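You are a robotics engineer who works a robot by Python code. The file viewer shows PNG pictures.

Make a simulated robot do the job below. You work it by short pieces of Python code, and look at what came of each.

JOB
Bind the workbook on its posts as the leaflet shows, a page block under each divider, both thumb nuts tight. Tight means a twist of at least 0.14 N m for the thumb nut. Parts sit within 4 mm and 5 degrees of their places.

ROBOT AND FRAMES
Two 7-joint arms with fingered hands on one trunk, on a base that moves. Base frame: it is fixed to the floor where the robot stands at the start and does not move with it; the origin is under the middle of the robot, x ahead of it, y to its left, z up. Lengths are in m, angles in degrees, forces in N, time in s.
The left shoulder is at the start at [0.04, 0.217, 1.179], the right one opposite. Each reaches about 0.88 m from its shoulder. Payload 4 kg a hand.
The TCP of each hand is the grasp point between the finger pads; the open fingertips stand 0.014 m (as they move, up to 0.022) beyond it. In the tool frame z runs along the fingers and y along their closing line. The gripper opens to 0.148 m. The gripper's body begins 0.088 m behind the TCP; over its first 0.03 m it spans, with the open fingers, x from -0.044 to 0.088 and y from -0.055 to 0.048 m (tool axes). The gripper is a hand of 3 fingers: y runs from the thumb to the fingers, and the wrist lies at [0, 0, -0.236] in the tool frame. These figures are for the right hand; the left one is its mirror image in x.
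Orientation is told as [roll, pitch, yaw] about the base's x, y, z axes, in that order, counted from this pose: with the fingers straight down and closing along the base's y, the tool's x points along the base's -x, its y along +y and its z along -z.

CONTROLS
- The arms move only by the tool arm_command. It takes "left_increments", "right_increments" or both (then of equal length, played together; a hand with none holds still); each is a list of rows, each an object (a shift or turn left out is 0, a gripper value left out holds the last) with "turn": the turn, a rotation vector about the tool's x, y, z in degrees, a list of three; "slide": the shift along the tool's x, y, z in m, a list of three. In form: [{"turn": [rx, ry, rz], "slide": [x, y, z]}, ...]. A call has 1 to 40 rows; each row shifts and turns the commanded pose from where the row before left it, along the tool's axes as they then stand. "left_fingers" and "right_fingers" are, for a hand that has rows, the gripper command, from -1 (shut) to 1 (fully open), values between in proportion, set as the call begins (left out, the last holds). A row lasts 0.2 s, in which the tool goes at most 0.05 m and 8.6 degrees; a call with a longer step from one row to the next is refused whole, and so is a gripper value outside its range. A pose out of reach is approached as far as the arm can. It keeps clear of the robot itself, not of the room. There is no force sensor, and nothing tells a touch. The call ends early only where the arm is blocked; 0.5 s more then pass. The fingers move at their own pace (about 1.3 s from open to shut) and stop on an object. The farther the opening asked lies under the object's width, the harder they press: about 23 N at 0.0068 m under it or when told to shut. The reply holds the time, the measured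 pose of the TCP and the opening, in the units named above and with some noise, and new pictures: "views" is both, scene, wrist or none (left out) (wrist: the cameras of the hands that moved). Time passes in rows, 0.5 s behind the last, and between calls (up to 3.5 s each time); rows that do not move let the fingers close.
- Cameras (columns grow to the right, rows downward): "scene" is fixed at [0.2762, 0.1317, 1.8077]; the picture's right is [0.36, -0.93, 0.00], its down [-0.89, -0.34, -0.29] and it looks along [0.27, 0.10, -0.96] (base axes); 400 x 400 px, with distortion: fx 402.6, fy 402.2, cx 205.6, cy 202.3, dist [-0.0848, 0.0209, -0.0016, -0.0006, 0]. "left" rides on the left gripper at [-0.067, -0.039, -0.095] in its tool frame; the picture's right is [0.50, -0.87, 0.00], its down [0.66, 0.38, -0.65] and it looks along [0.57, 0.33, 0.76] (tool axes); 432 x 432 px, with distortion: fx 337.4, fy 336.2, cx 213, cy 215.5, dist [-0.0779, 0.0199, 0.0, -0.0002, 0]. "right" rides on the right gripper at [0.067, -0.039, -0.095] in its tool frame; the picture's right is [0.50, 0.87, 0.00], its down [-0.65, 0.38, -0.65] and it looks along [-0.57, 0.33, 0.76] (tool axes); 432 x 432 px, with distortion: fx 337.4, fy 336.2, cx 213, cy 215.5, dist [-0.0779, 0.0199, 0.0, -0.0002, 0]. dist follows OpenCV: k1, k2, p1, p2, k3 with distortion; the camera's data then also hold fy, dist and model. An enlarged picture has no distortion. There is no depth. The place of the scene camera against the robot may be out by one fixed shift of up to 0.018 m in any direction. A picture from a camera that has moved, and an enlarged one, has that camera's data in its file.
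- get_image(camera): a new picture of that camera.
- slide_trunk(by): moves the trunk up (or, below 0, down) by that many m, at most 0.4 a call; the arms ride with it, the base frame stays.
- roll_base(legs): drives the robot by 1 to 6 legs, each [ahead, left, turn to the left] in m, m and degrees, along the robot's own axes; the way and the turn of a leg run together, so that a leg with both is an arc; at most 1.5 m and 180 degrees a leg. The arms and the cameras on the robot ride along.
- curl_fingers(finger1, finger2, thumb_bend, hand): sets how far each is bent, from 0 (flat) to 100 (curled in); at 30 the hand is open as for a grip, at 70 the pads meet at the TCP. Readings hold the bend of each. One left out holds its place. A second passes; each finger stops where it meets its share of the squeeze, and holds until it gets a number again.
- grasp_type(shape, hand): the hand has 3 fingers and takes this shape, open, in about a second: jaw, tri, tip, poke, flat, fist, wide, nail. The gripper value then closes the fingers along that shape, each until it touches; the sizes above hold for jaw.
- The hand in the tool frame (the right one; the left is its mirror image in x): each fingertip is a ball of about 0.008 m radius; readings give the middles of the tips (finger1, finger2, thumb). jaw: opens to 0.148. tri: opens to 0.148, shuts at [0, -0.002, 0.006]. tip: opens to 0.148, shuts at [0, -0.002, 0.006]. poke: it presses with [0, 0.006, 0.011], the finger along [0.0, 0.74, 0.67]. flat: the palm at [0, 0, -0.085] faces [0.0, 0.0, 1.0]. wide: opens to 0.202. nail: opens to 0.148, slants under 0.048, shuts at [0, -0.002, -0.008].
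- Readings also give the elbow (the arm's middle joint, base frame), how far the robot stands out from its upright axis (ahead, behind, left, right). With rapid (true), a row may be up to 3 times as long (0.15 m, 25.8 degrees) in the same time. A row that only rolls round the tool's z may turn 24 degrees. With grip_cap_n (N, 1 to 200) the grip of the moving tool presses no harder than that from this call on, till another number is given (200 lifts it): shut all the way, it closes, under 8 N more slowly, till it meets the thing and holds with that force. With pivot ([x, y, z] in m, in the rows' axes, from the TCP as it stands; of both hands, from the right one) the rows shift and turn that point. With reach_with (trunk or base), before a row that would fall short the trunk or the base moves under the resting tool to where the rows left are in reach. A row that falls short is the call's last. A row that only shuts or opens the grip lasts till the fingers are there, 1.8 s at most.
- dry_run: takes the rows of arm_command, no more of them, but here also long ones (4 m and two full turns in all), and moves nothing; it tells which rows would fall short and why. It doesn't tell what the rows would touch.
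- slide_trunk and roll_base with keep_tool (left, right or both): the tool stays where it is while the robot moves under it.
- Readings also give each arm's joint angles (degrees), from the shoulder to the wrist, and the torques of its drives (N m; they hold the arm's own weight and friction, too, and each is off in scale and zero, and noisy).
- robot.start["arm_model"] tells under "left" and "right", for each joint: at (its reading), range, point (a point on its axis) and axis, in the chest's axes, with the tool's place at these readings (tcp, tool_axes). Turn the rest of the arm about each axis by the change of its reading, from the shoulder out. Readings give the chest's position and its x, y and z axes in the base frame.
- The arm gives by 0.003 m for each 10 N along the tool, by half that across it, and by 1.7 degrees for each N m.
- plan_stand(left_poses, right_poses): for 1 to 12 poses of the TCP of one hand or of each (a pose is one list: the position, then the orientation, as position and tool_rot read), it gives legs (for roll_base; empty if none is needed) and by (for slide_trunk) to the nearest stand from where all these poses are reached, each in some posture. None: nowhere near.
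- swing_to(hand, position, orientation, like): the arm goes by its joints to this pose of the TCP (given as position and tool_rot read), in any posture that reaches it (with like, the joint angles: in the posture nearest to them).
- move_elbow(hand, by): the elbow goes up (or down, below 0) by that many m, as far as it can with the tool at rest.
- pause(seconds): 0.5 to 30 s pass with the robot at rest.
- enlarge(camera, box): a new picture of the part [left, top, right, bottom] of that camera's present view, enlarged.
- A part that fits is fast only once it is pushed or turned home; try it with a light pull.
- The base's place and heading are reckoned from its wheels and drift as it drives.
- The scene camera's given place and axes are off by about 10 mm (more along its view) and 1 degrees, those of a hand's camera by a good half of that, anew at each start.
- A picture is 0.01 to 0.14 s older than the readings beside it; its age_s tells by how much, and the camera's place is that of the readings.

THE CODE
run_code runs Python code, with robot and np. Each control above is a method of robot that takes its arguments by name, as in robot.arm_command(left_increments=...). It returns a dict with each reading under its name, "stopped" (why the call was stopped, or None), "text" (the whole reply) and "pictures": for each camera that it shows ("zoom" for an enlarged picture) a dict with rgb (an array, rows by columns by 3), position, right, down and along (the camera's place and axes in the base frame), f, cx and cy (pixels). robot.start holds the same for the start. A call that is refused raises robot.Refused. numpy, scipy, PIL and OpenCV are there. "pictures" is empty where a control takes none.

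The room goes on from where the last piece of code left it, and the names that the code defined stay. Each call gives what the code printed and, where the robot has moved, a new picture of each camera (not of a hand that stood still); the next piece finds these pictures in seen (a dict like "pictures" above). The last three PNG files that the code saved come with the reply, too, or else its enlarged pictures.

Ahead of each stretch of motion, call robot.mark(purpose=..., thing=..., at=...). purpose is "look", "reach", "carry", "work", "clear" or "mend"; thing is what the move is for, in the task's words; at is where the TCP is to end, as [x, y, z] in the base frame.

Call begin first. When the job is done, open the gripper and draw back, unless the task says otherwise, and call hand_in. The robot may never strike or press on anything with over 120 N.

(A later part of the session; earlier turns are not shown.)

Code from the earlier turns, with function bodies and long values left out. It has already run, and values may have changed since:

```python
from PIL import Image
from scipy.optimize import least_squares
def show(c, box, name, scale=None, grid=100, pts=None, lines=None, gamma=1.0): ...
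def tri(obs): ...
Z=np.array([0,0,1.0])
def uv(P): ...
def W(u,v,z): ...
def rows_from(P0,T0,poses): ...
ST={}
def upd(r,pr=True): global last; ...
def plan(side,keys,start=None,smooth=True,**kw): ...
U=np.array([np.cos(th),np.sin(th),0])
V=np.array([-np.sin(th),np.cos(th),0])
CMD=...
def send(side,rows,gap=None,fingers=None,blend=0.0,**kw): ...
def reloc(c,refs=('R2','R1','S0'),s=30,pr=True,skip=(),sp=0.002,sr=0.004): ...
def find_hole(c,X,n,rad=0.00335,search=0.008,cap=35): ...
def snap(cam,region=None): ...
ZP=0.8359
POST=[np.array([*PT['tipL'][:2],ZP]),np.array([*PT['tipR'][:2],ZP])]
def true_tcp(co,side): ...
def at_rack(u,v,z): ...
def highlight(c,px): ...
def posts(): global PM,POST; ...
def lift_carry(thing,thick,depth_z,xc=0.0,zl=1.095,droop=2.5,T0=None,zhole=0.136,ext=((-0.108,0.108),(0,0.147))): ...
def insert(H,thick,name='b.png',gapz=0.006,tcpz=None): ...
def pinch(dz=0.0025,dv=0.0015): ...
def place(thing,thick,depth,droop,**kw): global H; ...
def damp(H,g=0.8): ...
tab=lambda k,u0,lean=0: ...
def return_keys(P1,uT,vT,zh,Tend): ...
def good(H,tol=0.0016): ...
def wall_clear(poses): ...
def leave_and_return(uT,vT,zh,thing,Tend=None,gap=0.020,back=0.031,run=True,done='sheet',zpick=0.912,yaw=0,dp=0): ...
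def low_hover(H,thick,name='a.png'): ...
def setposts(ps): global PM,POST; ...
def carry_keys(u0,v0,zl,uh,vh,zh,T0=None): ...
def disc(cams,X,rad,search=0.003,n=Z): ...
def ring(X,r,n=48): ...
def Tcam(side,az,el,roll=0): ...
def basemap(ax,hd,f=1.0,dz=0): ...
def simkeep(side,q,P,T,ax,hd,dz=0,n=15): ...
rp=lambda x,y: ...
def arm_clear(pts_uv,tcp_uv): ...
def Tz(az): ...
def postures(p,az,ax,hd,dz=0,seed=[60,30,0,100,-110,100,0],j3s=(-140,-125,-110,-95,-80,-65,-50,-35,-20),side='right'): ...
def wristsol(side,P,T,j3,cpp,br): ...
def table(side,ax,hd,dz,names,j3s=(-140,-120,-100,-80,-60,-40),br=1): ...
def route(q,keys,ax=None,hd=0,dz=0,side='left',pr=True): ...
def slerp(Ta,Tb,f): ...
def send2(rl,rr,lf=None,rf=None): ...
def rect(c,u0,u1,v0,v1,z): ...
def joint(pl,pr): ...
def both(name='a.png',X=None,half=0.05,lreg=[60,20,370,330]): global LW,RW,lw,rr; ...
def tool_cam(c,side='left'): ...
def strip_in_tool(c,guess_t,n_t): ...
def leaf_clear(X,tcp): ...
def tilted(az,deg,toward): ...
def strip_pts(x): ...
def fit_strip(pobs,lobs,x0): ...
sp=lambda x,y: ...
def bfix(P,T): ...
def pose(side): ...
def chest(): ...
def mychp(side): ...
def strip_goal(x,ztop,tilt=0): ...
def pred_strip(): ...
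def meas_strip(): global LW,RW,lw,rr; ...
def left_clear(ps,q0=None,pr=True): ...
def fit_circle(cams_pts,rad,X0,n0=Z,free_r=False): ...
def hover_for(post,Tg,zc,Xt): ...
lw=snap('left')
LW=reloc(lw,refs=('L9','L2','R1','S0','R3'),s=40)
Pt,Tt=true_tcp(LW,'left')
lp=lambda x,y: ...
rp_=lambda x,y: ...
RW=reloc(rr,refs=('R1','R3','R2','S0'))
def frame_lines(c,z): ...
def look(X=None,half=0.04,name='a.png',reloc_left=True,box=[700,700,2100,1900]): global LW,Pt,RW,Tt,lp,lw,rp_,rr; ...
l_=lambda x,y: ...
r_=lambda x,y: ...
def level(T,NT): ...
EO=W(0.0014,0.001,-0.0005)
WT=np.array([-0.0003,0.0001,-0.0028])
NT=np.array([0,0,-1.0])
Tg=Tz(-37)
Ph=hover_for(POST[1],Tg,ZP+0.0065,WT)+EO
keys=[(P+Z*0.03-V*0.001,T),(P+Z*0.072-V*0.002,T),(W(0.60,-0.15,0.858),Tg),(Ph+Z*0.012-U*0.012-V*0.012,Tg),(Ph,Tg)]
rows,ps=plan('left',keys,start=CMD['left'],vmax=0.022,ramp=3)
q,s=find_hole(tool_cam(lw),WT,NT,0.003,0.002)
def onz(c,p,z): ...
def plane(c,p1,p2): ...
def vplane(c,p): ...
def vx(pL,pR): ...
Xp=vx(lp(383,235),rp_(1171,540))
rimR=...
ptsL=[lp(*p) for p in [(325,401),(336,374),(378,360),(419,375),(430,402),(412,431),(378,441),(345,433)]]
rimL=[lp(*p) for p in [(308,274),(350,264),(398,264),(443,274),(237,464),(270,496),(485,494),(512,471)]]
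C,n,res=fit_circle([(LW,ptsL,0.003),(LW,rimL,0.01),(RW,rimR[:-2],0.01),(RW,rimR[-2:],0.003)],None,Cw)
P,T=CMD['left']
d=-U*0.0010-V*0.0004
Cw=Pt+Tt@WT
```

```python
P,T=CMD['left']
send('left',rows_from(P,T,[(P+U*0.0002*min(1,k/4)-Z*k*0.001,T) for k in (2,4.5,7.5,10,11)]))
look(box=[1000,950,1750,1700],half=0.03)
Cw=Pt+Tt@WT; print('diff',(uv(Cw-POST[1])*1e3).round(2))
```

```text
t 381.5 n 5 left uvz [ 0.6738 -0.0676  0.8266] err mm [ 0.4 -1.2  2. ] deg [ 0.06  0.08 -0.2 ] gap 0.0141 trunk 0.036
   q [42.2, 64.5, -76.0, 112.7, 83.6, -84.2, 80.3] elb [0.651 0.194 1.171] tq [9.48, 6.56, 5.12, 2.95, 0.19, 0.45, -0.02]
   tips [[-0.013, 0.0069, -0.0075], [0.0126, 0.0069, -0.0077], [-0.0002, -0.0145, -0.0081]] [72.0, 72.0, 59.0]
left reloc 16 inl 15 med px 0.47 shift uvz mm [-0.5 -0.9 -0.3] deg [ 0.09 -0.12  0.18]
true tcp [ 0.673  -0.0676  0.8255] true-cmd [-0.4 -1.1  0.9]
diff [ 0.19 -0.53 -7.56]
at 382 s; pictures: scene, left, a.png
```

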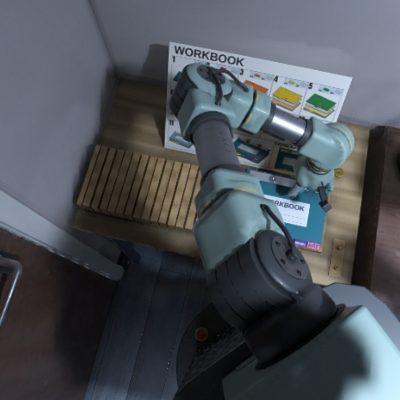

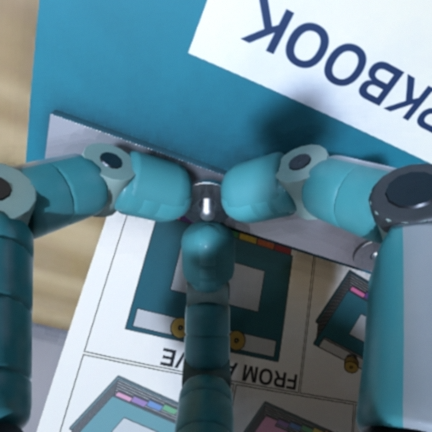

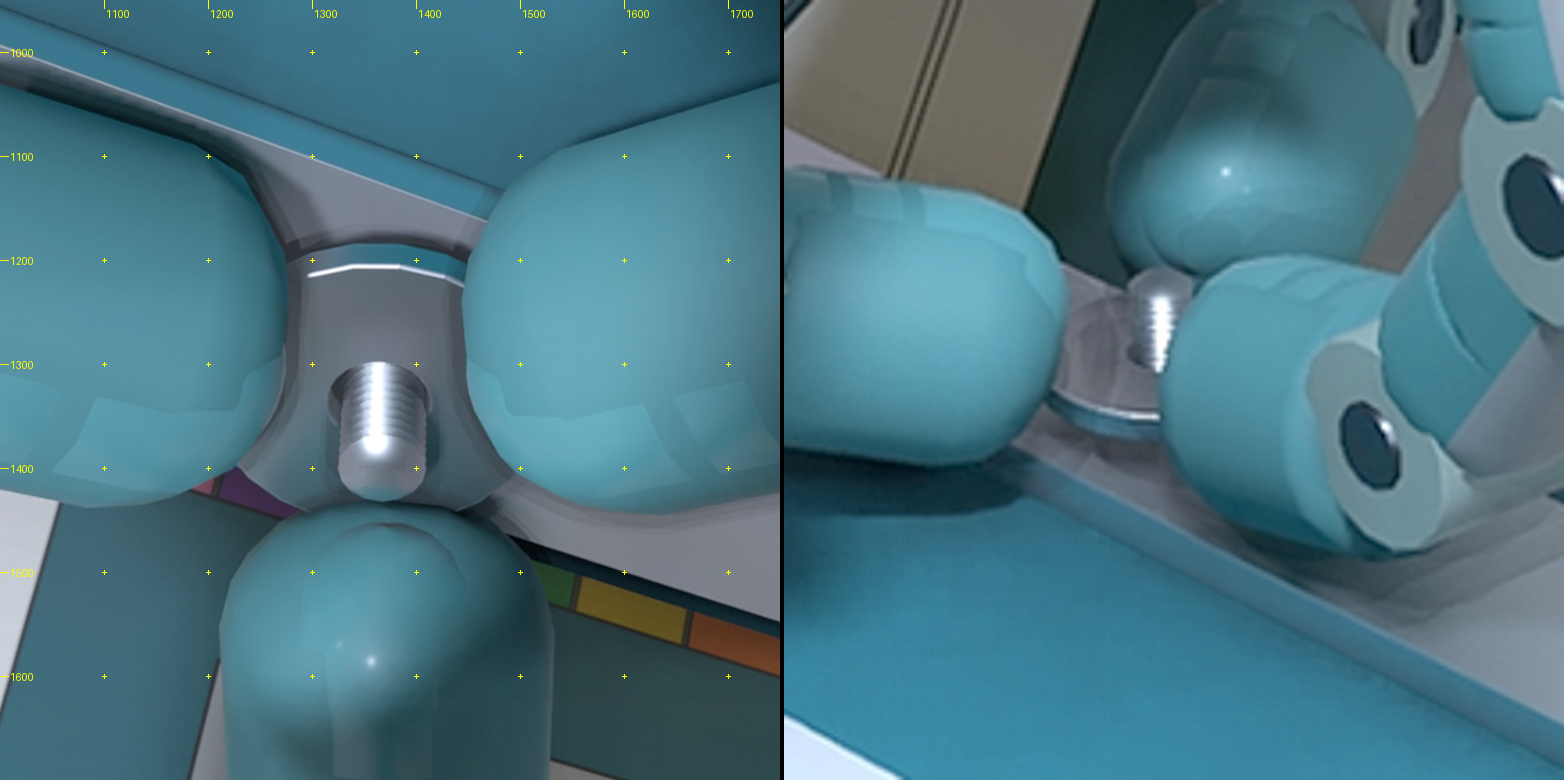

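```python
N1=W(0.7524,-0.1632,0.774); N2=W(0.8651,-0.1791,0.774)
P,T=CMD['left']; Tn=Tz(-55)
Pa=N1+Z*0.066-V*0.002
keys=[(P+Z*0.022,T),(W(0.695,-0.115,0.858),slerp(T,Tn,0.5)),(W(0.735,-0.158,0.853),Tn),(Pa,Tn)]
rows,ps=plan('left',keys,start=(P+Z*0.0005,T),vmax=0.025,ramp=2.5)
ps=[(P,T),(P+Z*0.0005,T)]+ps
left_clear(ps); print(np.array([uv(p) for p,_ in ps]).round(4))
ps2=[(Pa+(N1+Z*0.0025-Pa)*f,Tn) for f in np.linspace(0.2,1,5)]
left_clear(ps+ps2)
```

```text
leaf 0.036 cam-leaf 0.126 lamp 0.099 right hand 0.182 wall 0.110 j4 90.0 115.0 end q [ 53.  50. -73.  90.  94. -92.  54.]
[[ 0.6734 -0.0665  0.8246]
 [ 0.6734 -0.0665  0.8251]
 [ 0.6734 -0.0665  0.83  ]
 [ 0.6734 -0.0665  0.8446]
 [ 0.6804 -0.0843  0.8547]
 [ 0.6903 -0.1064  0.8576]
 [ 0.7032 -0.127   0.8577]
 [ 0.719  -0.1453  0.856 ]
 [ 0.7381 -0.1597  0.8518]
 [ 0.7489 -0.1642  0.8432]
 [ 0.7524 -0.1652  0.84  ]]
  leaf 0.018 cam-leaf 0.097 lamp 0.099 right hand 0.182 wall 0.110 j4 81.0 115.0 end q [ 47.  46. -73.  81.  87. -84.  46.]
at 382 s; pictures: none, as the robot has not moved
```

```python
P,T=CMD['left']
robot.mark(purpose='clear',thing='washer',at=(P+Z*0.02).tolist())
send('left',rows_from(P,T,ps[:4]),gap=0.0275)
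robot.mark(purpose='reach',thing='thumb nut',at=(N1+Z*0.0025).tolist())
P,T=CMD['left']
rows,_=plan('left',keys[1:],start=(P,T),vmax=0.028,ramp=2)
send('left',rows,gap=0.06)
lw=snap('left'); LW=reloc(lw,refs=('L9','L2','R1','S0','R3'),s=40); rr=snap('right',[60,60,400,380]); RW=reloc(rr,refs=('R1','R3','R2','S0'),pr=False)
Pt,Tt=true_tcp(LW,'left'); print('true tcp',uv(Pt),'true-cmd',(uv(Pt-CMD['left'][0])*1e3).round(1))
```

```text
t 383.8 n 4 left uvz [ 0.6717 -0.0678  0.844 ] err mm [-1.7 -1.3 -0.6] deg [ 0.06  0.08 -0.2 ] gap 0.0266 trunk 0.036
   q [44.0, 66.0, -75.7, 115.5, 86.0, -86.5, 81.8] elb [0.653 0.2   1.179] tq [10.5, 7.98, 4.76, 2.09, 0.1, -0.02, -0.02]
   tips [[-0.0189, 0.011, -0.0076], [0.0181, 0.01, -0.0079], [-0.0002, -0.0207, -0.0091]] [68.0, 68.0, 56.0]
t 385.7 n 7 left uvz [ 0.7515 -0.164   0.8413] err mm [-0.9  1.2  1.3] deg [-0.11  0.16 -0.1 ] gap 0.0596 trunk 0.036
   q [52.8, 50.2, -73.5, 90.1, 94.1, -92.2, 53.7] elb [0.678 0.098 1.154] tq [14.26, 4.96, 5.65, 1.29, -0.05, 0.03, -0.08]
   tips [[-0.0334, 0.019, -0.0007], [0.032, 0.0191, -0.0007], [0.0004, -0.0386, -0.0007]] [55.0, 56.0, 46.0]
reloc: too few points
true tcp [ 0.7514 -0.1649  0.8405] true-cmd [-1.   0.3  0.5]
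at 386 s; pictures: scene, left, 4464_zoom.png, 4465_zoom.png, 4466_zoom.png
```

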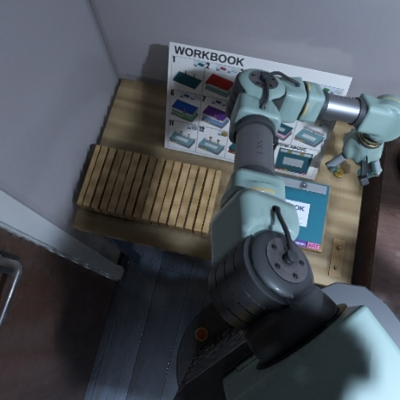

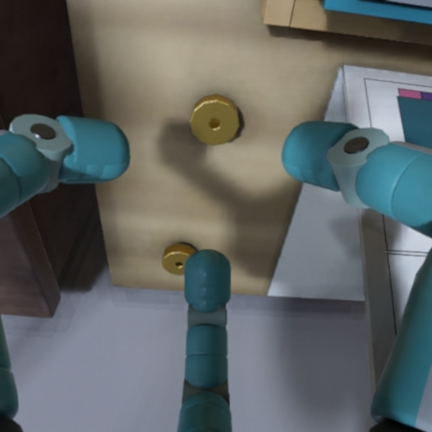

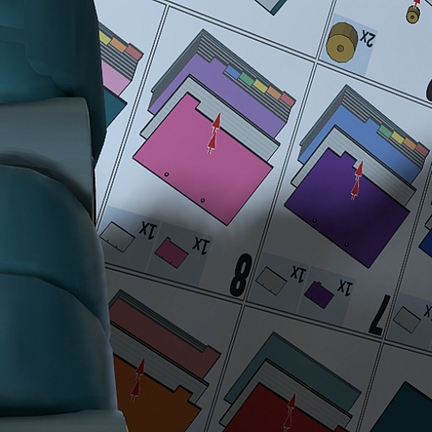

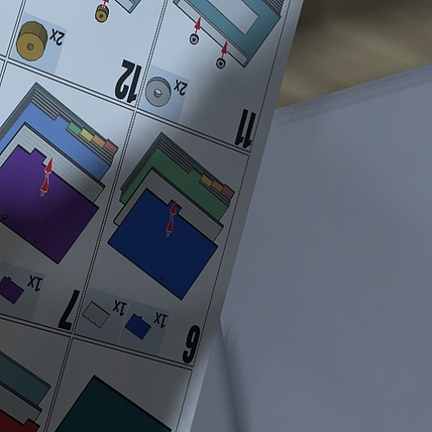

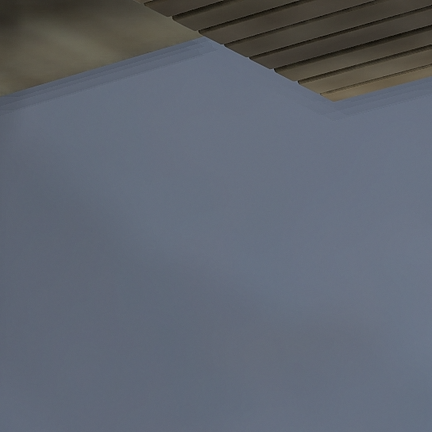

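```python
def tile(items,name,size=500,cols=3,gamma=0.7):
    n=len(items); rows=(n+cols-1)//cols; M=Image.new('RGB',(min(n,cols)*(size+4),rows*(size+4))); maps=[]
    for k,(c,X,half,rot) in enumerate(items):
        q=c.proj(X); hf=int(half*c.f/np.linalg.norm(X-c.pos)); x0,y0=int(q[0])-hf,int(q[1])-hf
        im=show(c,[x0,y0,x0+2*hf,y0+2*hf],None,scale=size/(2*hf),grid=0,gamma=gamma)
        if rot: im=im.rotate(180)
        ox,oy=(k%cols)*(size+4),(k//cols)*(size+4); M.paste(im,(ox,oy))
        def mk(x0=x0,y0=y0,hf=hf,ox=ox,oy=oy,rot=rot):
            def f(x,y):
                x-=ox; y-=oy
                if rot: x,y=size-1-x,size-1-y
                return (x0+(x+0.5)*2*hf/size-0.5,y0+(y+0.5)*2*hf/size-0.5)
            return f
        maps.append(mk())
    M.save(name); return maps
mp=tile([(LW,N1,0.022,0),(RW,N1,0.022,1),(RW,N2,0.022,1),(RW,POST[0]-Z*0.008,0.022,1),(RW,POST[1]-Z*0.008,0.022,1),(LW,N2,0.022,0)],'a.png')
show(RW,[1100,700,2300,2000],None,scale=0.9,grid=0,gamma=0.7).rotate(180).save('b.png')
```

```text
at 386 s; pictures: a.png, b.png
```

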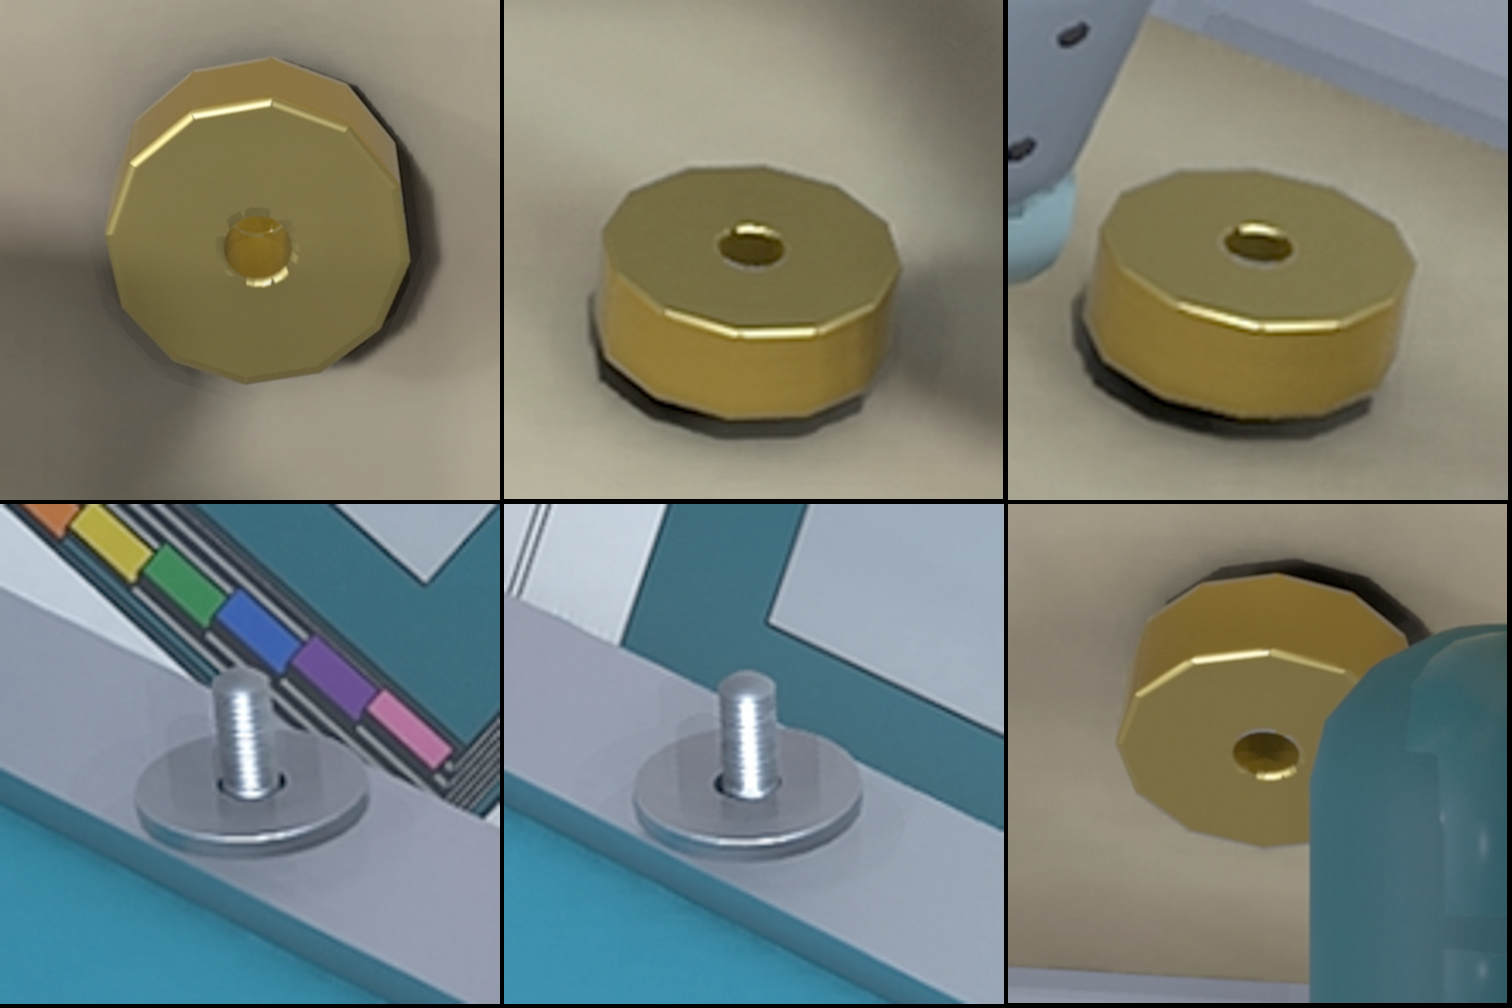

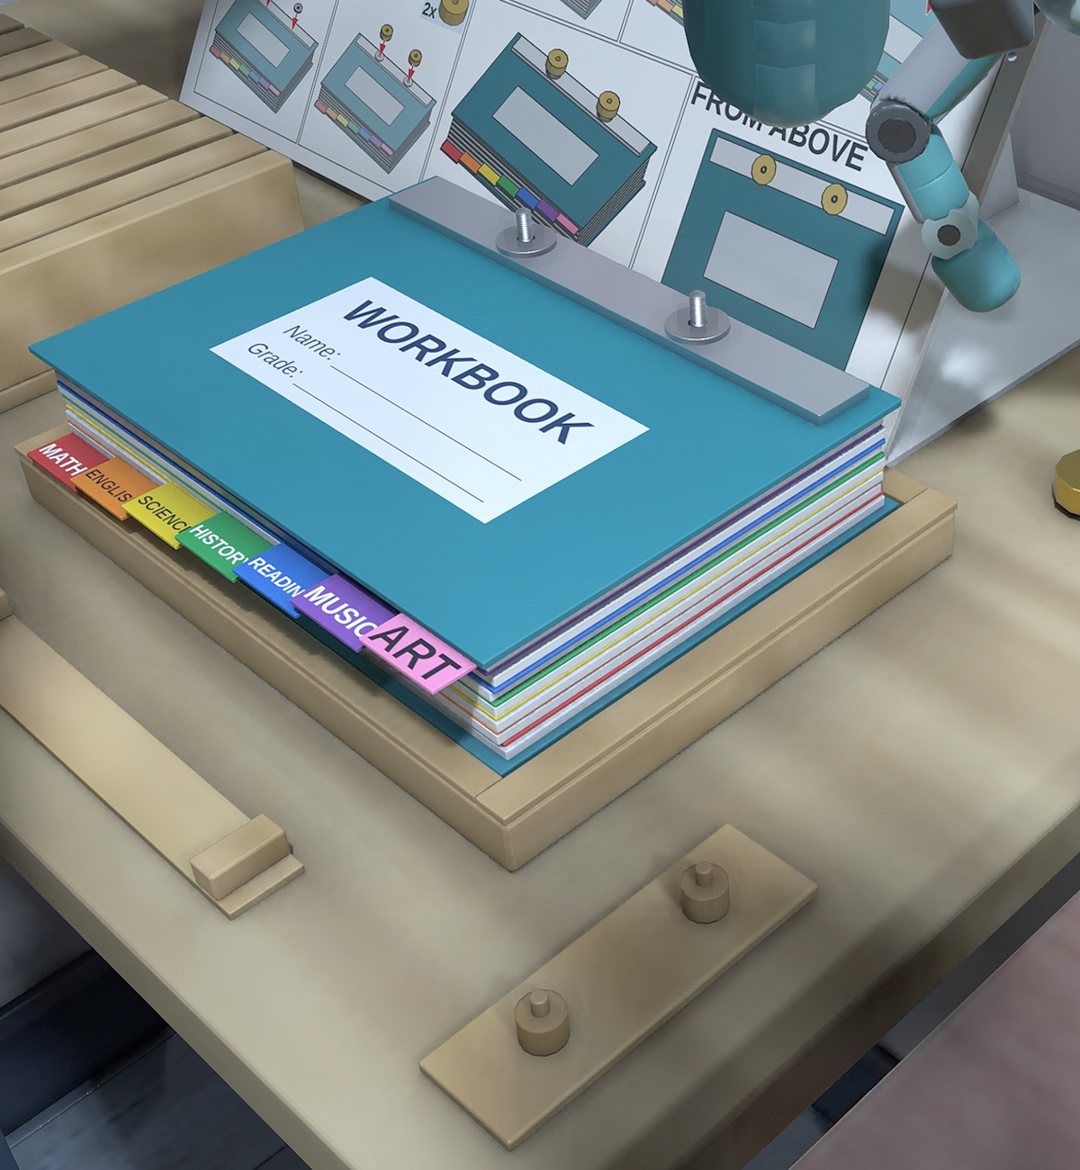

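```python
def fit_poly(cp,X0,n0=Z,R0=0.0133,freeR=True,free_n=True):
    """cp: list of (cam,pts) of top vertices of the 12-gon; returns centre, normal, phase(deg, table az), R"""
    a0=U-(U@n0)*n0; a0/=np.linalg.norm(a0); b0=np.cross(n0,a0)
    def unp(x):
        n=n0+(a0*x[3]+b0*x[4])*(1 if free_n else 0); n=n/np.linalg.norm(n); a=a0-(a0@n)*n; a/=np.linalg.norm(a)
        return X0+x[:3]*1e-3,n,a,np.cross(n,a),x[5],(R0+x[6]*1e-3 if freeR else R0)
    def res(x):
        C,n,a,b,ph,R=unp(x); an=np.radians(ph+30*np.arange(12)); Vx=C+R*(np.cos(an)[:,None]*a+np.sin(an)[:,None]*b); r=[]
        for c,pp in cp:
            Q=c.proj(Vx); s=np.linalg.norm(C-c.pos)/c.f*1e3
            for p in pp:
                d=Q-np.array(p); k=np.linalg.norm(d,axis=1).argmin(); r+=list(d[k]*s)
        return np.array(r+[1e-4*x[3],1e-4*x[4],1e-4*x[6]])
    best=min((least_squares(res,np.array([0,0,0,0,0,ph,0.]),loss='soft_l1',f_scale=0.15) for ph in (0,10,20)),key=lambda r:r.cost)
    C,n,a,b,ph,R=unp(best.x); print('C',uv(C),'n',uv(n),'phase %.1f R %.2f rms %.2f'%(ph%30,R*1e3,np.sqrt((best.fun**2).mean())))
    return C,n,ph%30,R
vL=[mp[0](*p) for p in [(271,101),(346,127),(396,186),(409,261),(381,328),(320,371),(245,383),(172,356),(121,302),(107,232),(133,163),(193,116)]]
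vR=[mp[1](*p) for p in [(604,240),(666,314),(741,332),(815,329),(872,303),(901,266),(887,222),(836,184),(765,166),(690,170),(630,199)]]
o=fit_poly([(LW,vL)],N1,free_n=False,freeR=False); o=fit_poly([(RW,vR)],N1,free_n=False,freeR=False); o1=fit_poly([(LW,vL),(RW,vR)],N1,free_n=False)
v2R=[mp[2](*p) for p in [(1099,229),(1110,272),(1190,316),(1260,329),(1340,324),(1393,297),(1414,262),(1389,217),(1333,187),(1257,170),(1184,173),(1125,194)]]
v2L=[mp[5](*p) for p in [(1118,745),(1137,696),(1193,658),(1268,652),(1342,672),(1137,797),(1193,835),(1268,847)]]
o2=fit_poly([(LW,v2L),(RW,v2R)],N2,free_n=False)
print('hole L',uv(onz(LW,mp[0](258,250),0.774)),'R',uv(onz(RW,mp[1](751,245),0.774)))
# body height from right cam: vertex (741,332) top to (738,419) bottom
Xa=onz(RW,mp[1](741,334),o1[0][2]); d=RW.ray(*mp[1](738,419)); t=((Xa-RW.pos)[:2]@d[:2])/(d[:2]@d[:2]); print('body bottom z',(RW.pos+t*d)[2])
for k in (0,1):
    tip=mp[3+k](*[(240,670),(747,672)][k]); base=mp[3+k](*[(250,785),(748,785)][k]); wc=mp[3+k](*[(252,787),(748,786)][k])
    n_,dd=vplane(RW,base); print('post',k,'lateral off mm',(POST[k]@n_-dd)*1e3,uv(n_))
    d=RW.ray(*tip); t=((POST[k]-RW.pos)[:2]@d[:2])/(d[:2]@d[:2]); print(' tip sil z',(RW.pos+t*d)[2]); d=RW.ray(*wc); t=((POST[k]-RW.pos)[:2]@d[:2])/(d[:2]@d[:2]); print(' washer z',(RW.pos+t*d)[2])
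print(uv(RW.pos))
```

```text
C [ 0.7555 -0.1624  0.7666] n [0. 0. 1.] phase 29.9 R 13.30 rms 0.15
C [ 0.7691 -0.153   0.7603] n [0. 0. 1.] phase 0.7 R 13.30 rms 0.23
C [ 0.7525 -0.1628  0.7736] n [0. 0. 1.] phase 0.3 R 12.79 rms 0.30
C [ 0.8664 -0.1786  0.7731] n [0. 0. 1.] phase 0.5 R 12.88 rms 0.33
hole L [ 0.7523 -0.1626  0.774 ] R [ 0.7527 -0.163   0.774 ]
body bottom z 0.7646229863777854
post 0 lateral off mm 0.03880207023065907 [ 0.7944 -0.6075  0.    ]
 tip sil z 0.8353959584424487
 washer z 0.8243134338591915
post 1 lateral off mm 0.2532112840964995 [ 0.7279 -0.6857  0.    ]
 tip sil z 0.835800441607969
 washer z 0.8244977701830674
[ 0.3478 -0.4119  1.1037]
at 386 s; pictures: none, as the robot has not moved
```

```python
N1=o1[0].copy(); N2=o2[0].copy()
upd(robot.grasp_type(shape='tri',hand='left'),False); print(ST['left_fingertips'],ST['left_bend'])
P,T=CMD['left']; Tn=Tz(-46)
Pg=np.array([N1[0],N1[1],0.7765])+U*0.0008+V*0.0001-Z*0.0004
fs=[0.02,0.10,0.30,0.56,0.79,0.94,1.0]
ps=[(P+(Pg-P)*np.array([min(1,f*1.6),min(1,f*1.6),f]),slerp(T,Tn,min(1,f*1.4))) for f in fs]
left_clear(ps)
robot.mark(purpose='reach',thing='thumb nut',at=Pg.tolist())
send('left',rows_from(P,T,ps),gap=0.034)
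look(N1,half=0.035,reloc_left=False,box=[800,700,1900,1800])
```

```text
[[-0.0691, 0.04, 0.0061], [0.0708, 0.0397, 0.0065], [0.0003, -0.0789, 0.0074]] [31.0, 31.0, 34.0]
  leaf 0.017 cam-leaf 0.103 lamp 0.099 right hand 0.207 wall 0.109 j4 80.0 89.0 end q [ 47.  46. -73.  80.  87. -84.  55.]
t 388.8 n 7 left uvz [ 0.7535 -0.1627  0.7769] err mm [ 0.2 -0.   0.8] deg [ 0.07  0.21 -0.2 ] gap 0.0374 trunk 0.036
   q [47.2, 45.9, -73.1, 80.4, 87.4, -83.9, 54.9] elb [0.663 0.087 1.12 ] tq [14.08, 6.34, 4.99, 1.97, -0.1, 0.12, -0.06]
   tips [[-0.0228, 0.0117, 0.006], [0.0206, 0.0117, 0.0071], [-0.0004, -0.0286, 0.0065]] [61.0, 61.0, 59.0]
true tcp [ 0.7539 -0.1623  0.7763] true-cmd [0.6 0.4 0.2]
at 389 s; pictures: scene, left, a.png
```

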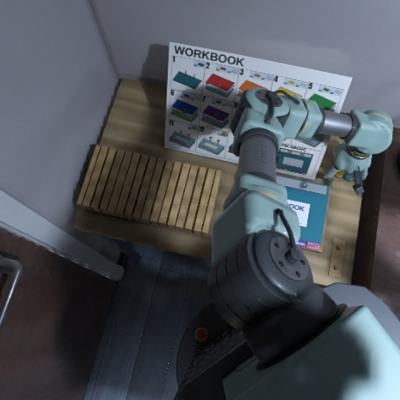

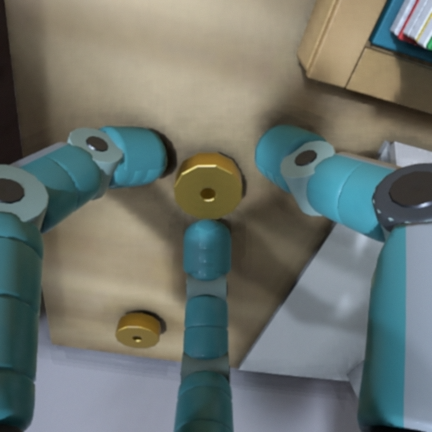

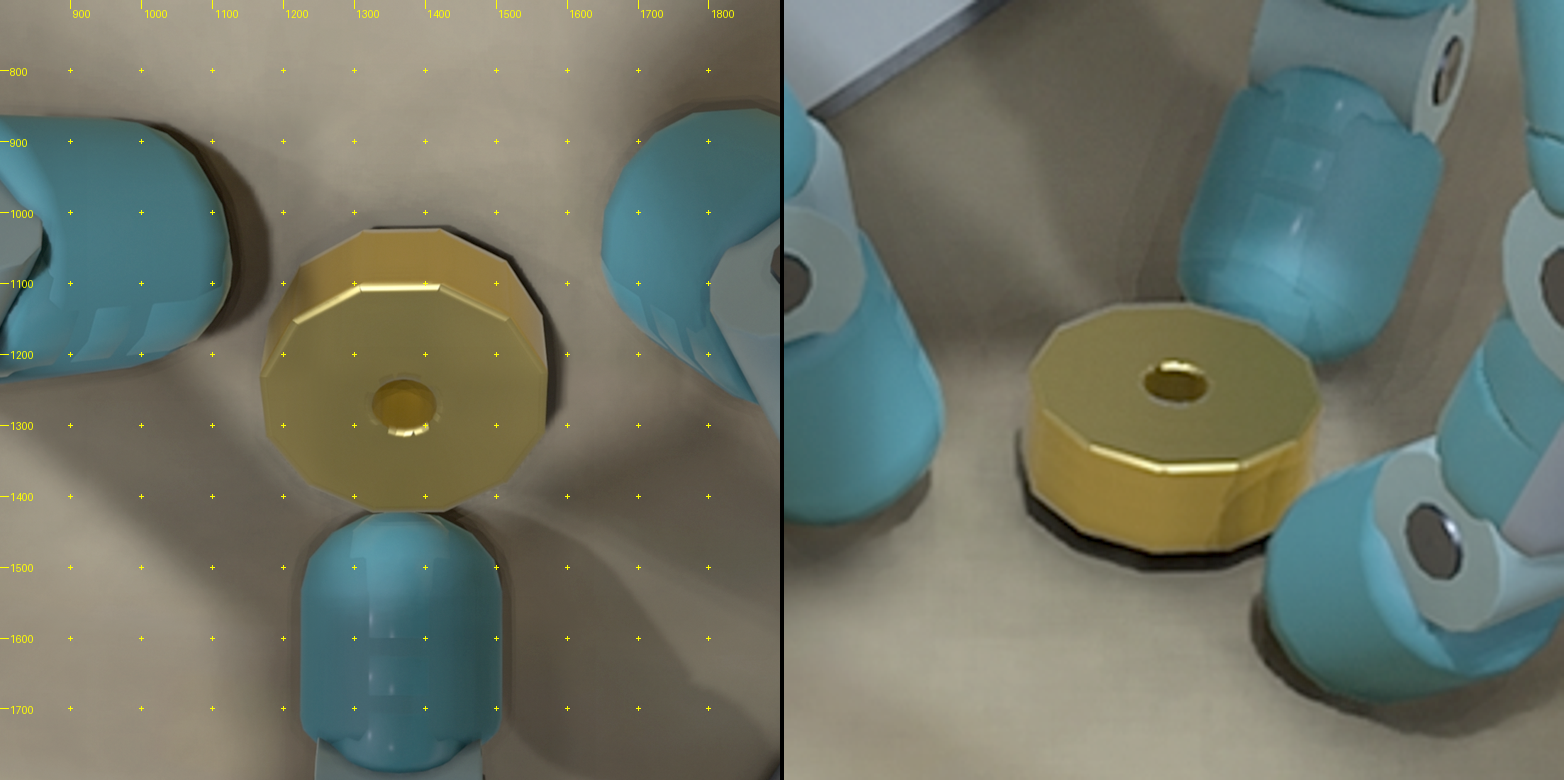

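```python
P,T=CMD['left']
send('left',rows_from(P,T,[(P-U*0.0008-V*0.0003,T)]*3),gap=0.017,grip_cap_n=20)
look(N1,half=0.035,reloc_left=False,box=[800,700,1900,1800])
```

```text
t 390.2 n 3 left uvz [ 0.7533 -0.1636  0.7756] err mm [ 0.8 -0.6 -0.5] deg [ 0.07  0.21 -0.2 ] gap 0.0241 trunk 0.036
   q [47.2, 45.8, -73.2, 80.6, 87.3, -84.0, 55.2] elb [0.663 0.087 1.12 ] tq [15.02, 5.71, 5.26, 2.35, 0.01, 0.01, -0.02]
   tips [[-0.015, 0.0092, 0.0055], [0.0152, 0.0078, 0.005], [0.0002, -0.0167, 0.0041]] [65.0, 66.0, 64.0]
true tcp [ 0.7527 -0.1632  0.7759] true-cmd [ 0.3 -0.2 -0.2]
at 390 s; pictures: scene, left, a.png
```

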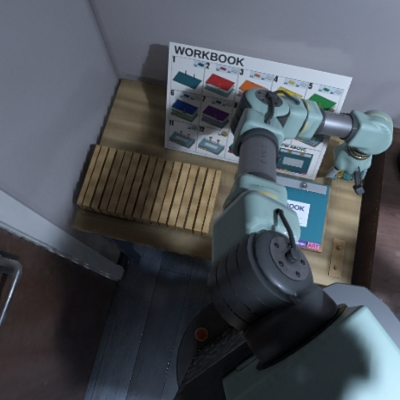

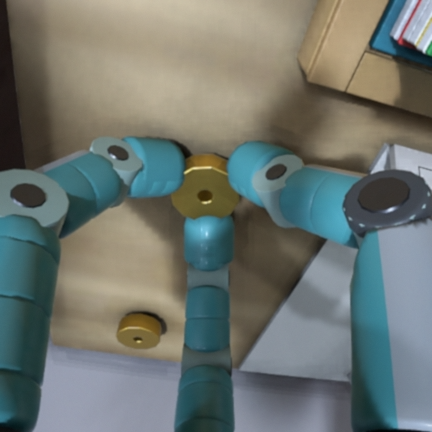

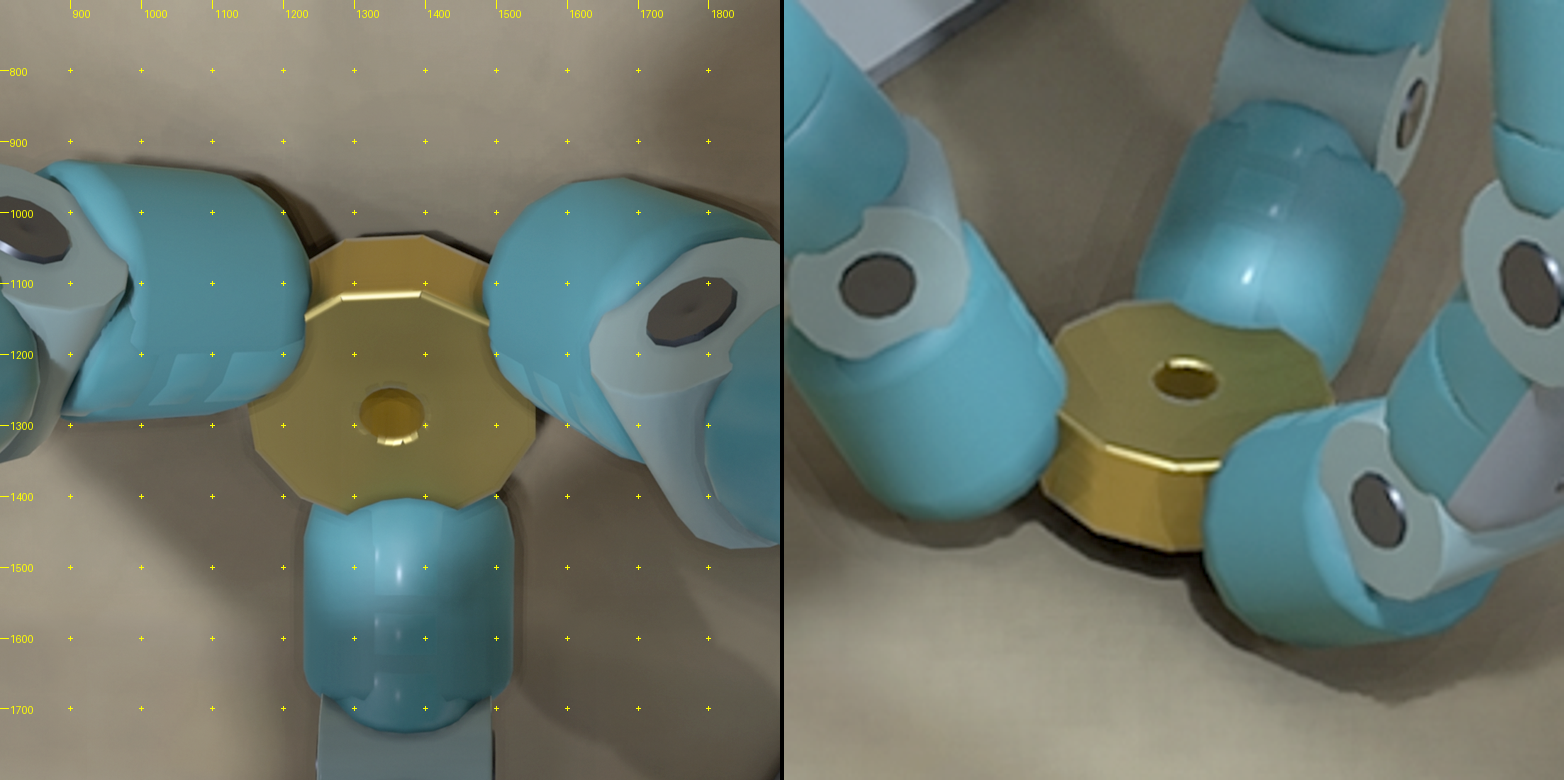

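```python
P,T=CMD['left']
robot.mark(purpose='carry',thing='thumb nut',at=[float(POST[0][0]),float(POST[0][1]),0.85])
send('left',rows_from(P,T,[(P+Z*0.003,T),(P+Z*0.010,T),(P+Z*0.022-V*0.0005,T),(P+Z*0.034-V*0.001,T)]))
look(N1+Z*0.034,half=0.03,reloc_left=False,box=[950,850,1750,1650])
```

```text
t 391.6 n 4 left uvz [ 0.7524 -0.1652  0.8102] err mm [-0.  -1.2  0.1] deg [ 0.07  0.21 -0.2 ] gap 0.0241 trunk 0.036
   q [50.0, 48.3, -73.3, 85.9, 90.7, -88.5, 59.2] elb [0.67  0.096 1.138] tq [15.08, 5.92, 5.43, 1.9, 0.11, -0.06, -0.03]
   tips [[-0.015, 0.0092, 0.0055], [0.0157, 0.0087, 0.0042], [0.0002, -0.0167, 0.0041]] [65.0, 66.0, 64.0]
true tcp [ 0.7532 -0.1655  0.8104] true-cmd [ 0.7 -1.5  0.3]
at 392 s; pictures: scene, left, a.png
```

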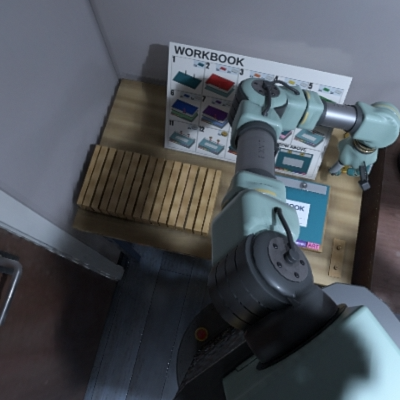

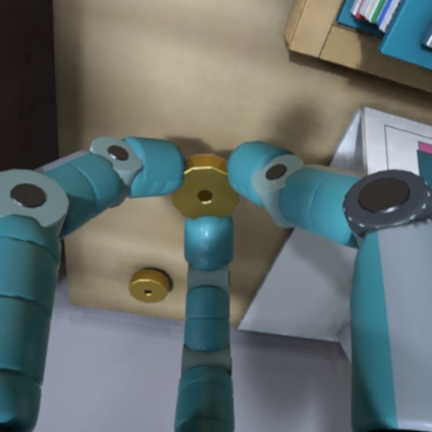

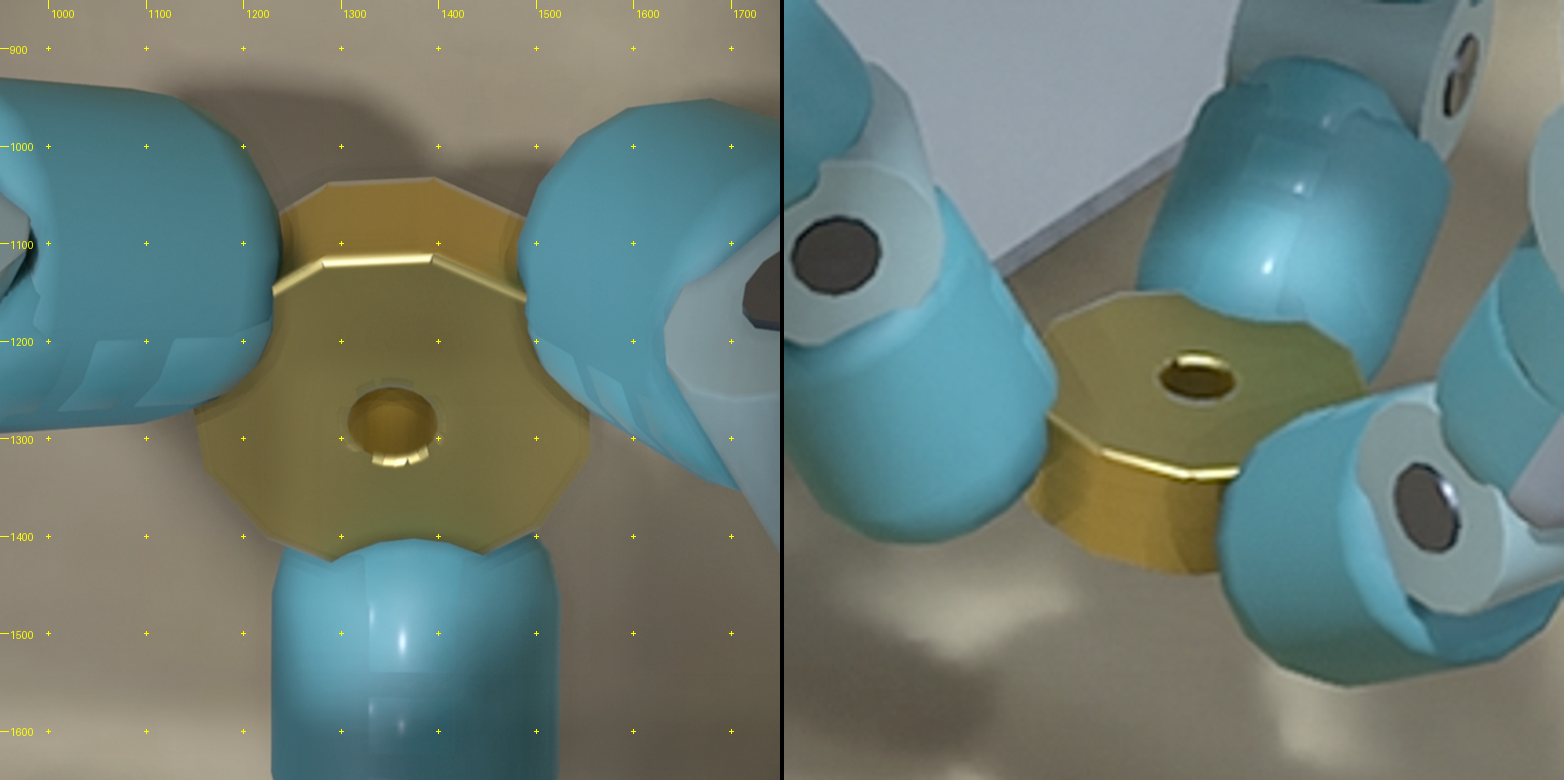

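```python
vL=[lp(*p) for p in [(324,263),(433,258),(589,447),(541,526),(268,538),(206,468),(196,376)][:6]]
vR=[rp_(*p) for p in [(1102,451),(1192,475),(1056,319),(1106,295),(1177,291),(1351,349)]]
C,n,ph,R=fit_poly([(LW,vL),(RW,vR)],N1+Z*0.034,R0=0.0128)
print('tool',Tt.T@(C-Pt),Tt.T@n)
hc=tri([(LW,lp(392,424)),(RW,rp_(1197,378))]) if False else None
C2,n2,_,_=fit_poly([(LW,vL)],C,R0=R,freeR=False); print('tool L only',Tt.T@(C2-Pt),Tt.T@n2)
```

```text
C [ 0.7507 -0.1666  0.8105] n [ 0.0052 -0.0038  1.    ] phase 3.0 R 12.79 rms 0.59
tool [-0.0026 -0.0009 -0.0002] [ 0.0003  0.0025 -1.    ]
C [ 0.7517 -0.1667  0.8099] n [0.0186 0.0137 0.9997] phase 2.2 R 12.79 rms 0.16
tool L only [-0.0019 -0.0002  0.0005] [ 0.0221 -0.0008 -0.9998]
at 392 s; pictures: none, as the robot has not moved
```

```python
tc=tool_cam(lw); d=tc.ray(*lp(392,424))
for zz in (0.001,0.002,0.003): print(tc.pos+d*(zz-tc.pos[2])/d[2])
NX=tc.pos+d*(0.002-tc.pos[2])/d[2]
P,T=CMD['left']; Tg=Tz(15)
Ph=hover_for(POST[0],Tg,ZP+0.018,NX)+U*0.0004+V*0.0008
keys=[(W(0.745,-0.166,0.846),Tz(-44)),(W(0.703,-0.14,0.868),Tz(-30)),(W(0.678,-0.06,0.871),Tz(-5)),(Ph+Z*0.011-V*0.010,Tz(13)),(Ph,Tg)]
rows,ps=plan('left',keys,start=(P,T),vmax=0.028,ramp=2.5)
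left_clear(ps); print(len(rows)); print(np.array([uv(p) for p,_ in ps]).round(4))
robot.mark(purpose='carry',thing='thumb nut',at=Ph.tolist())
send('left',rows)
look(POST[0]+Z*0.008,half=0.03,box=[950,850,1750,1650])
```

```text
[-0.0015  0.0002  0.001 ]
[-0.0009  0.0006  0.002 ]
[-0.0003  0.001   0.003 ]
  leaf 0.029 cam-leaf 0.120 lamp 0.100 right hand 0.162 wall 0.110 j4 87.0 121.0 end q [ 40.  79. -77. 120.  83. -76. 125.]
13
[[ 0.752  -0.1646  0.8151]
 [ 0.7497 -0.1657  0.8302]
 [ 0.7395 -0.1647  0.8521]
 [ 0.7193 -0.1541  0.8631]
 [ 0.7021 -0.1386  0.8681]
 [ 0.6926 -0.1198  0.8695]
 [ 0.6854 -0.0974  0.8705]
 [ 0.6801 -0.0734  0.8709]
 [ 0.6766 -0.05    0.8709]
 [ 0.6737 -0.026   0.87  ]
 [ 0.6722 -0.001   0.8676]
 [ 0.6722  0.0112  0.86  ]
 [ 0.6722  0.0142  0.8559]]
t 394.7 n 13 left uvz [0.6726 0.013  0.8566] err mm [ 0.5 -1.2  0.7] deg [-0.22  0.05 -0.1 ] gap 0.024 trunk 0.036
   q [39.3, 78.9, -76.4, 120.0, 83.0, -75.4, 124.8] elb [0.631 0.264 1.228] tq [7.03, 10.02, 4.97, 2.19, -0.08, 0.11, -0.07]
   tips [[-0.015, 0.0092, 0.0055], [0.0147, 0.0076, 0.0058], [0.0002, -0.0167, 0.0041]] [65.0, 66.0, 64.0]
left reloc 26 inl 25 med px 0.48 shift uvz mm [-0.9  0.2 -0.2] deg [ 0.03 -0.07 -0.01]
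true tcp [0.6715 0.0136 0.8563] true-cmd [-0.7 -0.7  0.4]
at 395 s; pictures: scene, left, a.png
```

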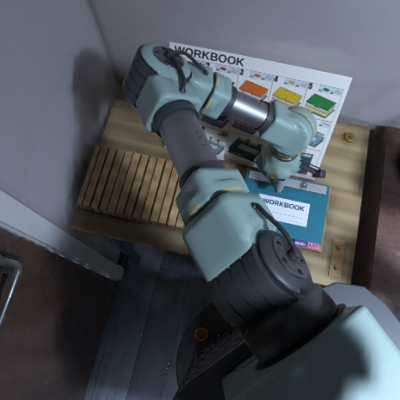

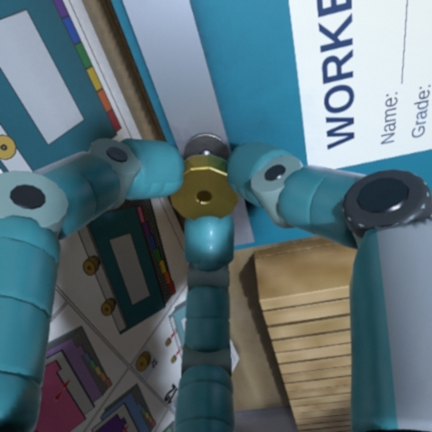

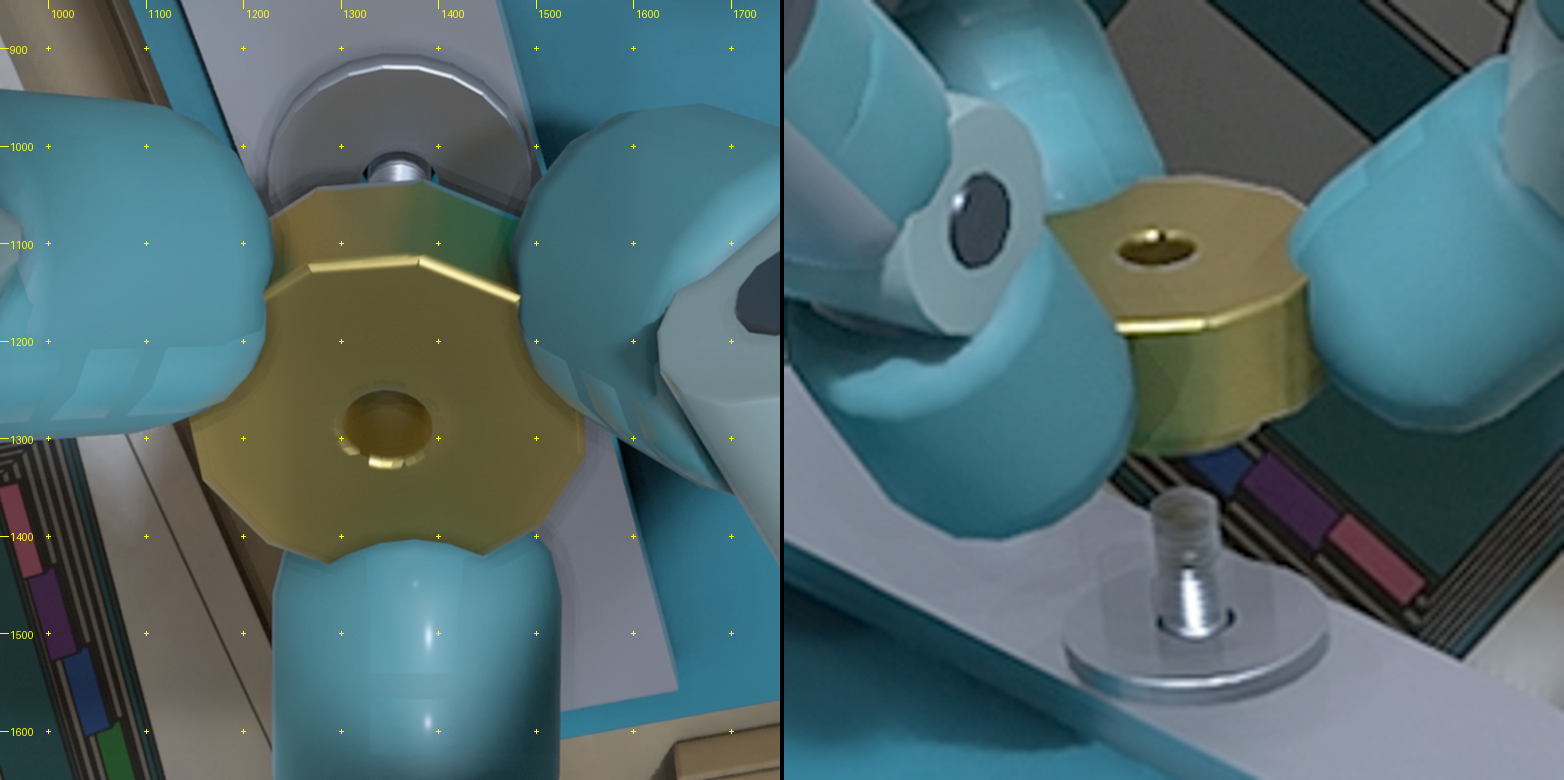

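```python
hL,hR=lp(387,427),rp_(1157,247)
Xh,res=tri([(LW,hL),(RW,hR)]); print('hole',uv(Xh),res,'- post',(uv(Xh-POST[0])*1e3).round(2),'tool',Tt.T@(Xh-Pt))
vL=[lp(*p) for p in [(308,266),(419,259),(519,297),(584,451),(542,521),(268,543),(203,478)]]
vR=[rp_(*p) for p in [(1207,323),(1283,302),(1154,177),(1228,178),(1281,191)]]
C,n,ph,R=fit_poly([(LW,vL+[]),(RW,vR)],Xh,R0=0.0128); print((uv(C-POST[0])*1e3).round(2))
# post position seen by the left cam: washer rim + post
rimL=[lp(*p) for p in [(272,175),(282,135),(308,98),(348,74),(393,66),(438,70),(480,92),(513,127),(531,166)]]
rimR=[rp_(*p) for p in [(1064,634),(1080,660),(1120,680),(1180,686),(1245,680),(1305,654),(1328,618),(1315,590),(1275,566)]]
Cw_,nw_,res=fit_circle([(LW,rimL,0.01),(RW,rimR,0.01)],None,POST[0]-Z*0.011); print('washer',uv(Cw_),uv(nw_),np.round(res,2))
for c,p in ((LW,lp(399,172)),(RW,rp_(1185,510)),(RW,rp_(1195,620))):
    n_,dd=vplane(c,p); print('lateral: post model',round((POST[0]@n_-dd)*1e3,2),'nut',round((Xh@n_-dd)*1e3,2),uv(n_))
```

```text
hole [0.6724 0.0122 0.8553] [np.float64(2.7532074736304036e-05), np.float64(2.7532074736483126e-05)] - post [-0.12 -0.52 19.43] tool [-0.0016  0.0006  0.0009]
C [0.6726 0.0123 0.8549] n [-0.0031  0.0034  1.    ] phase 5.1 R 12.82 rms 0.74
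[-0.01 -0.39 18.99]
washer [0.6725 0.0129 0.8247] [ 0.0062 -0.0483  0.9988] [-0.24 -0.2  -0.04  0.   -0.04  0.1  -0.04 -0.09  0.06 -0.33 -0.    0.19 -0.13  0.    0.07  0.14  0.03 -0.  ]
lateral: post model -0.06 nut -0.01 [ 0.9499 -0.3125  0.    ]
lateral: post model -0.19 nut 0.04 [ 0.7947 -0.607   0.    ]
lateral: post model -0.03 nut 0.19 [ 0.7949 -0.6068  0.    ]
at 395 s; pictures: none, as the robot has not moved
```

```python
NX=Tt.T@(Xh-Pt)
P,T=CMD['left']; d=U*0.0001+V*0.0005
send('left',rows_from(P,T,[(P+d*min(1,k/4)-Z*k*0.001,T) for k in (2,4.5,7,8.7,9.5)]))
look(POST[0]+Z*0.003,half=0.03,box=[950,850,1750,1650])
print('pred nut top',uv(Pt+Tt@NX))
```

```text
t 396.0 n 5 left uvz [0.6735 0.0142 0.8463] err mm [ 1.2 -0.5 -0.1] deg [-0.22  0.05 -0.2 ] gap 0.0237 trunk 0.036
   q [38.5, 78.1, -76.6, 118.9, 81.7, -74.2, 124.3] elb [0.633 0.261 1.22 ] tq [6.84, 9.54, 4.39, 1.97, -0.08, 0.05, 0.0]
   tips [[-0.0158, 0.0089, 0.0046], [0.014, 0.0088, 0.0048], [0.0002, -0.0167, 0.0041]] [65.0, 66.0, 64.0]
left reloc 21 inl 20 med px 0.58 shift uvz mm [-1.6 -0.   1.1] deg [-0.04 -0.1   0.07]
true tcp [0.6716 0.014  0.8474] true-cmd [-0.6 -0.7  1. ]
pred nut top [0.6726 0.0126 0.8465]
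at 396 s; pictures: scene, left, a.png
```

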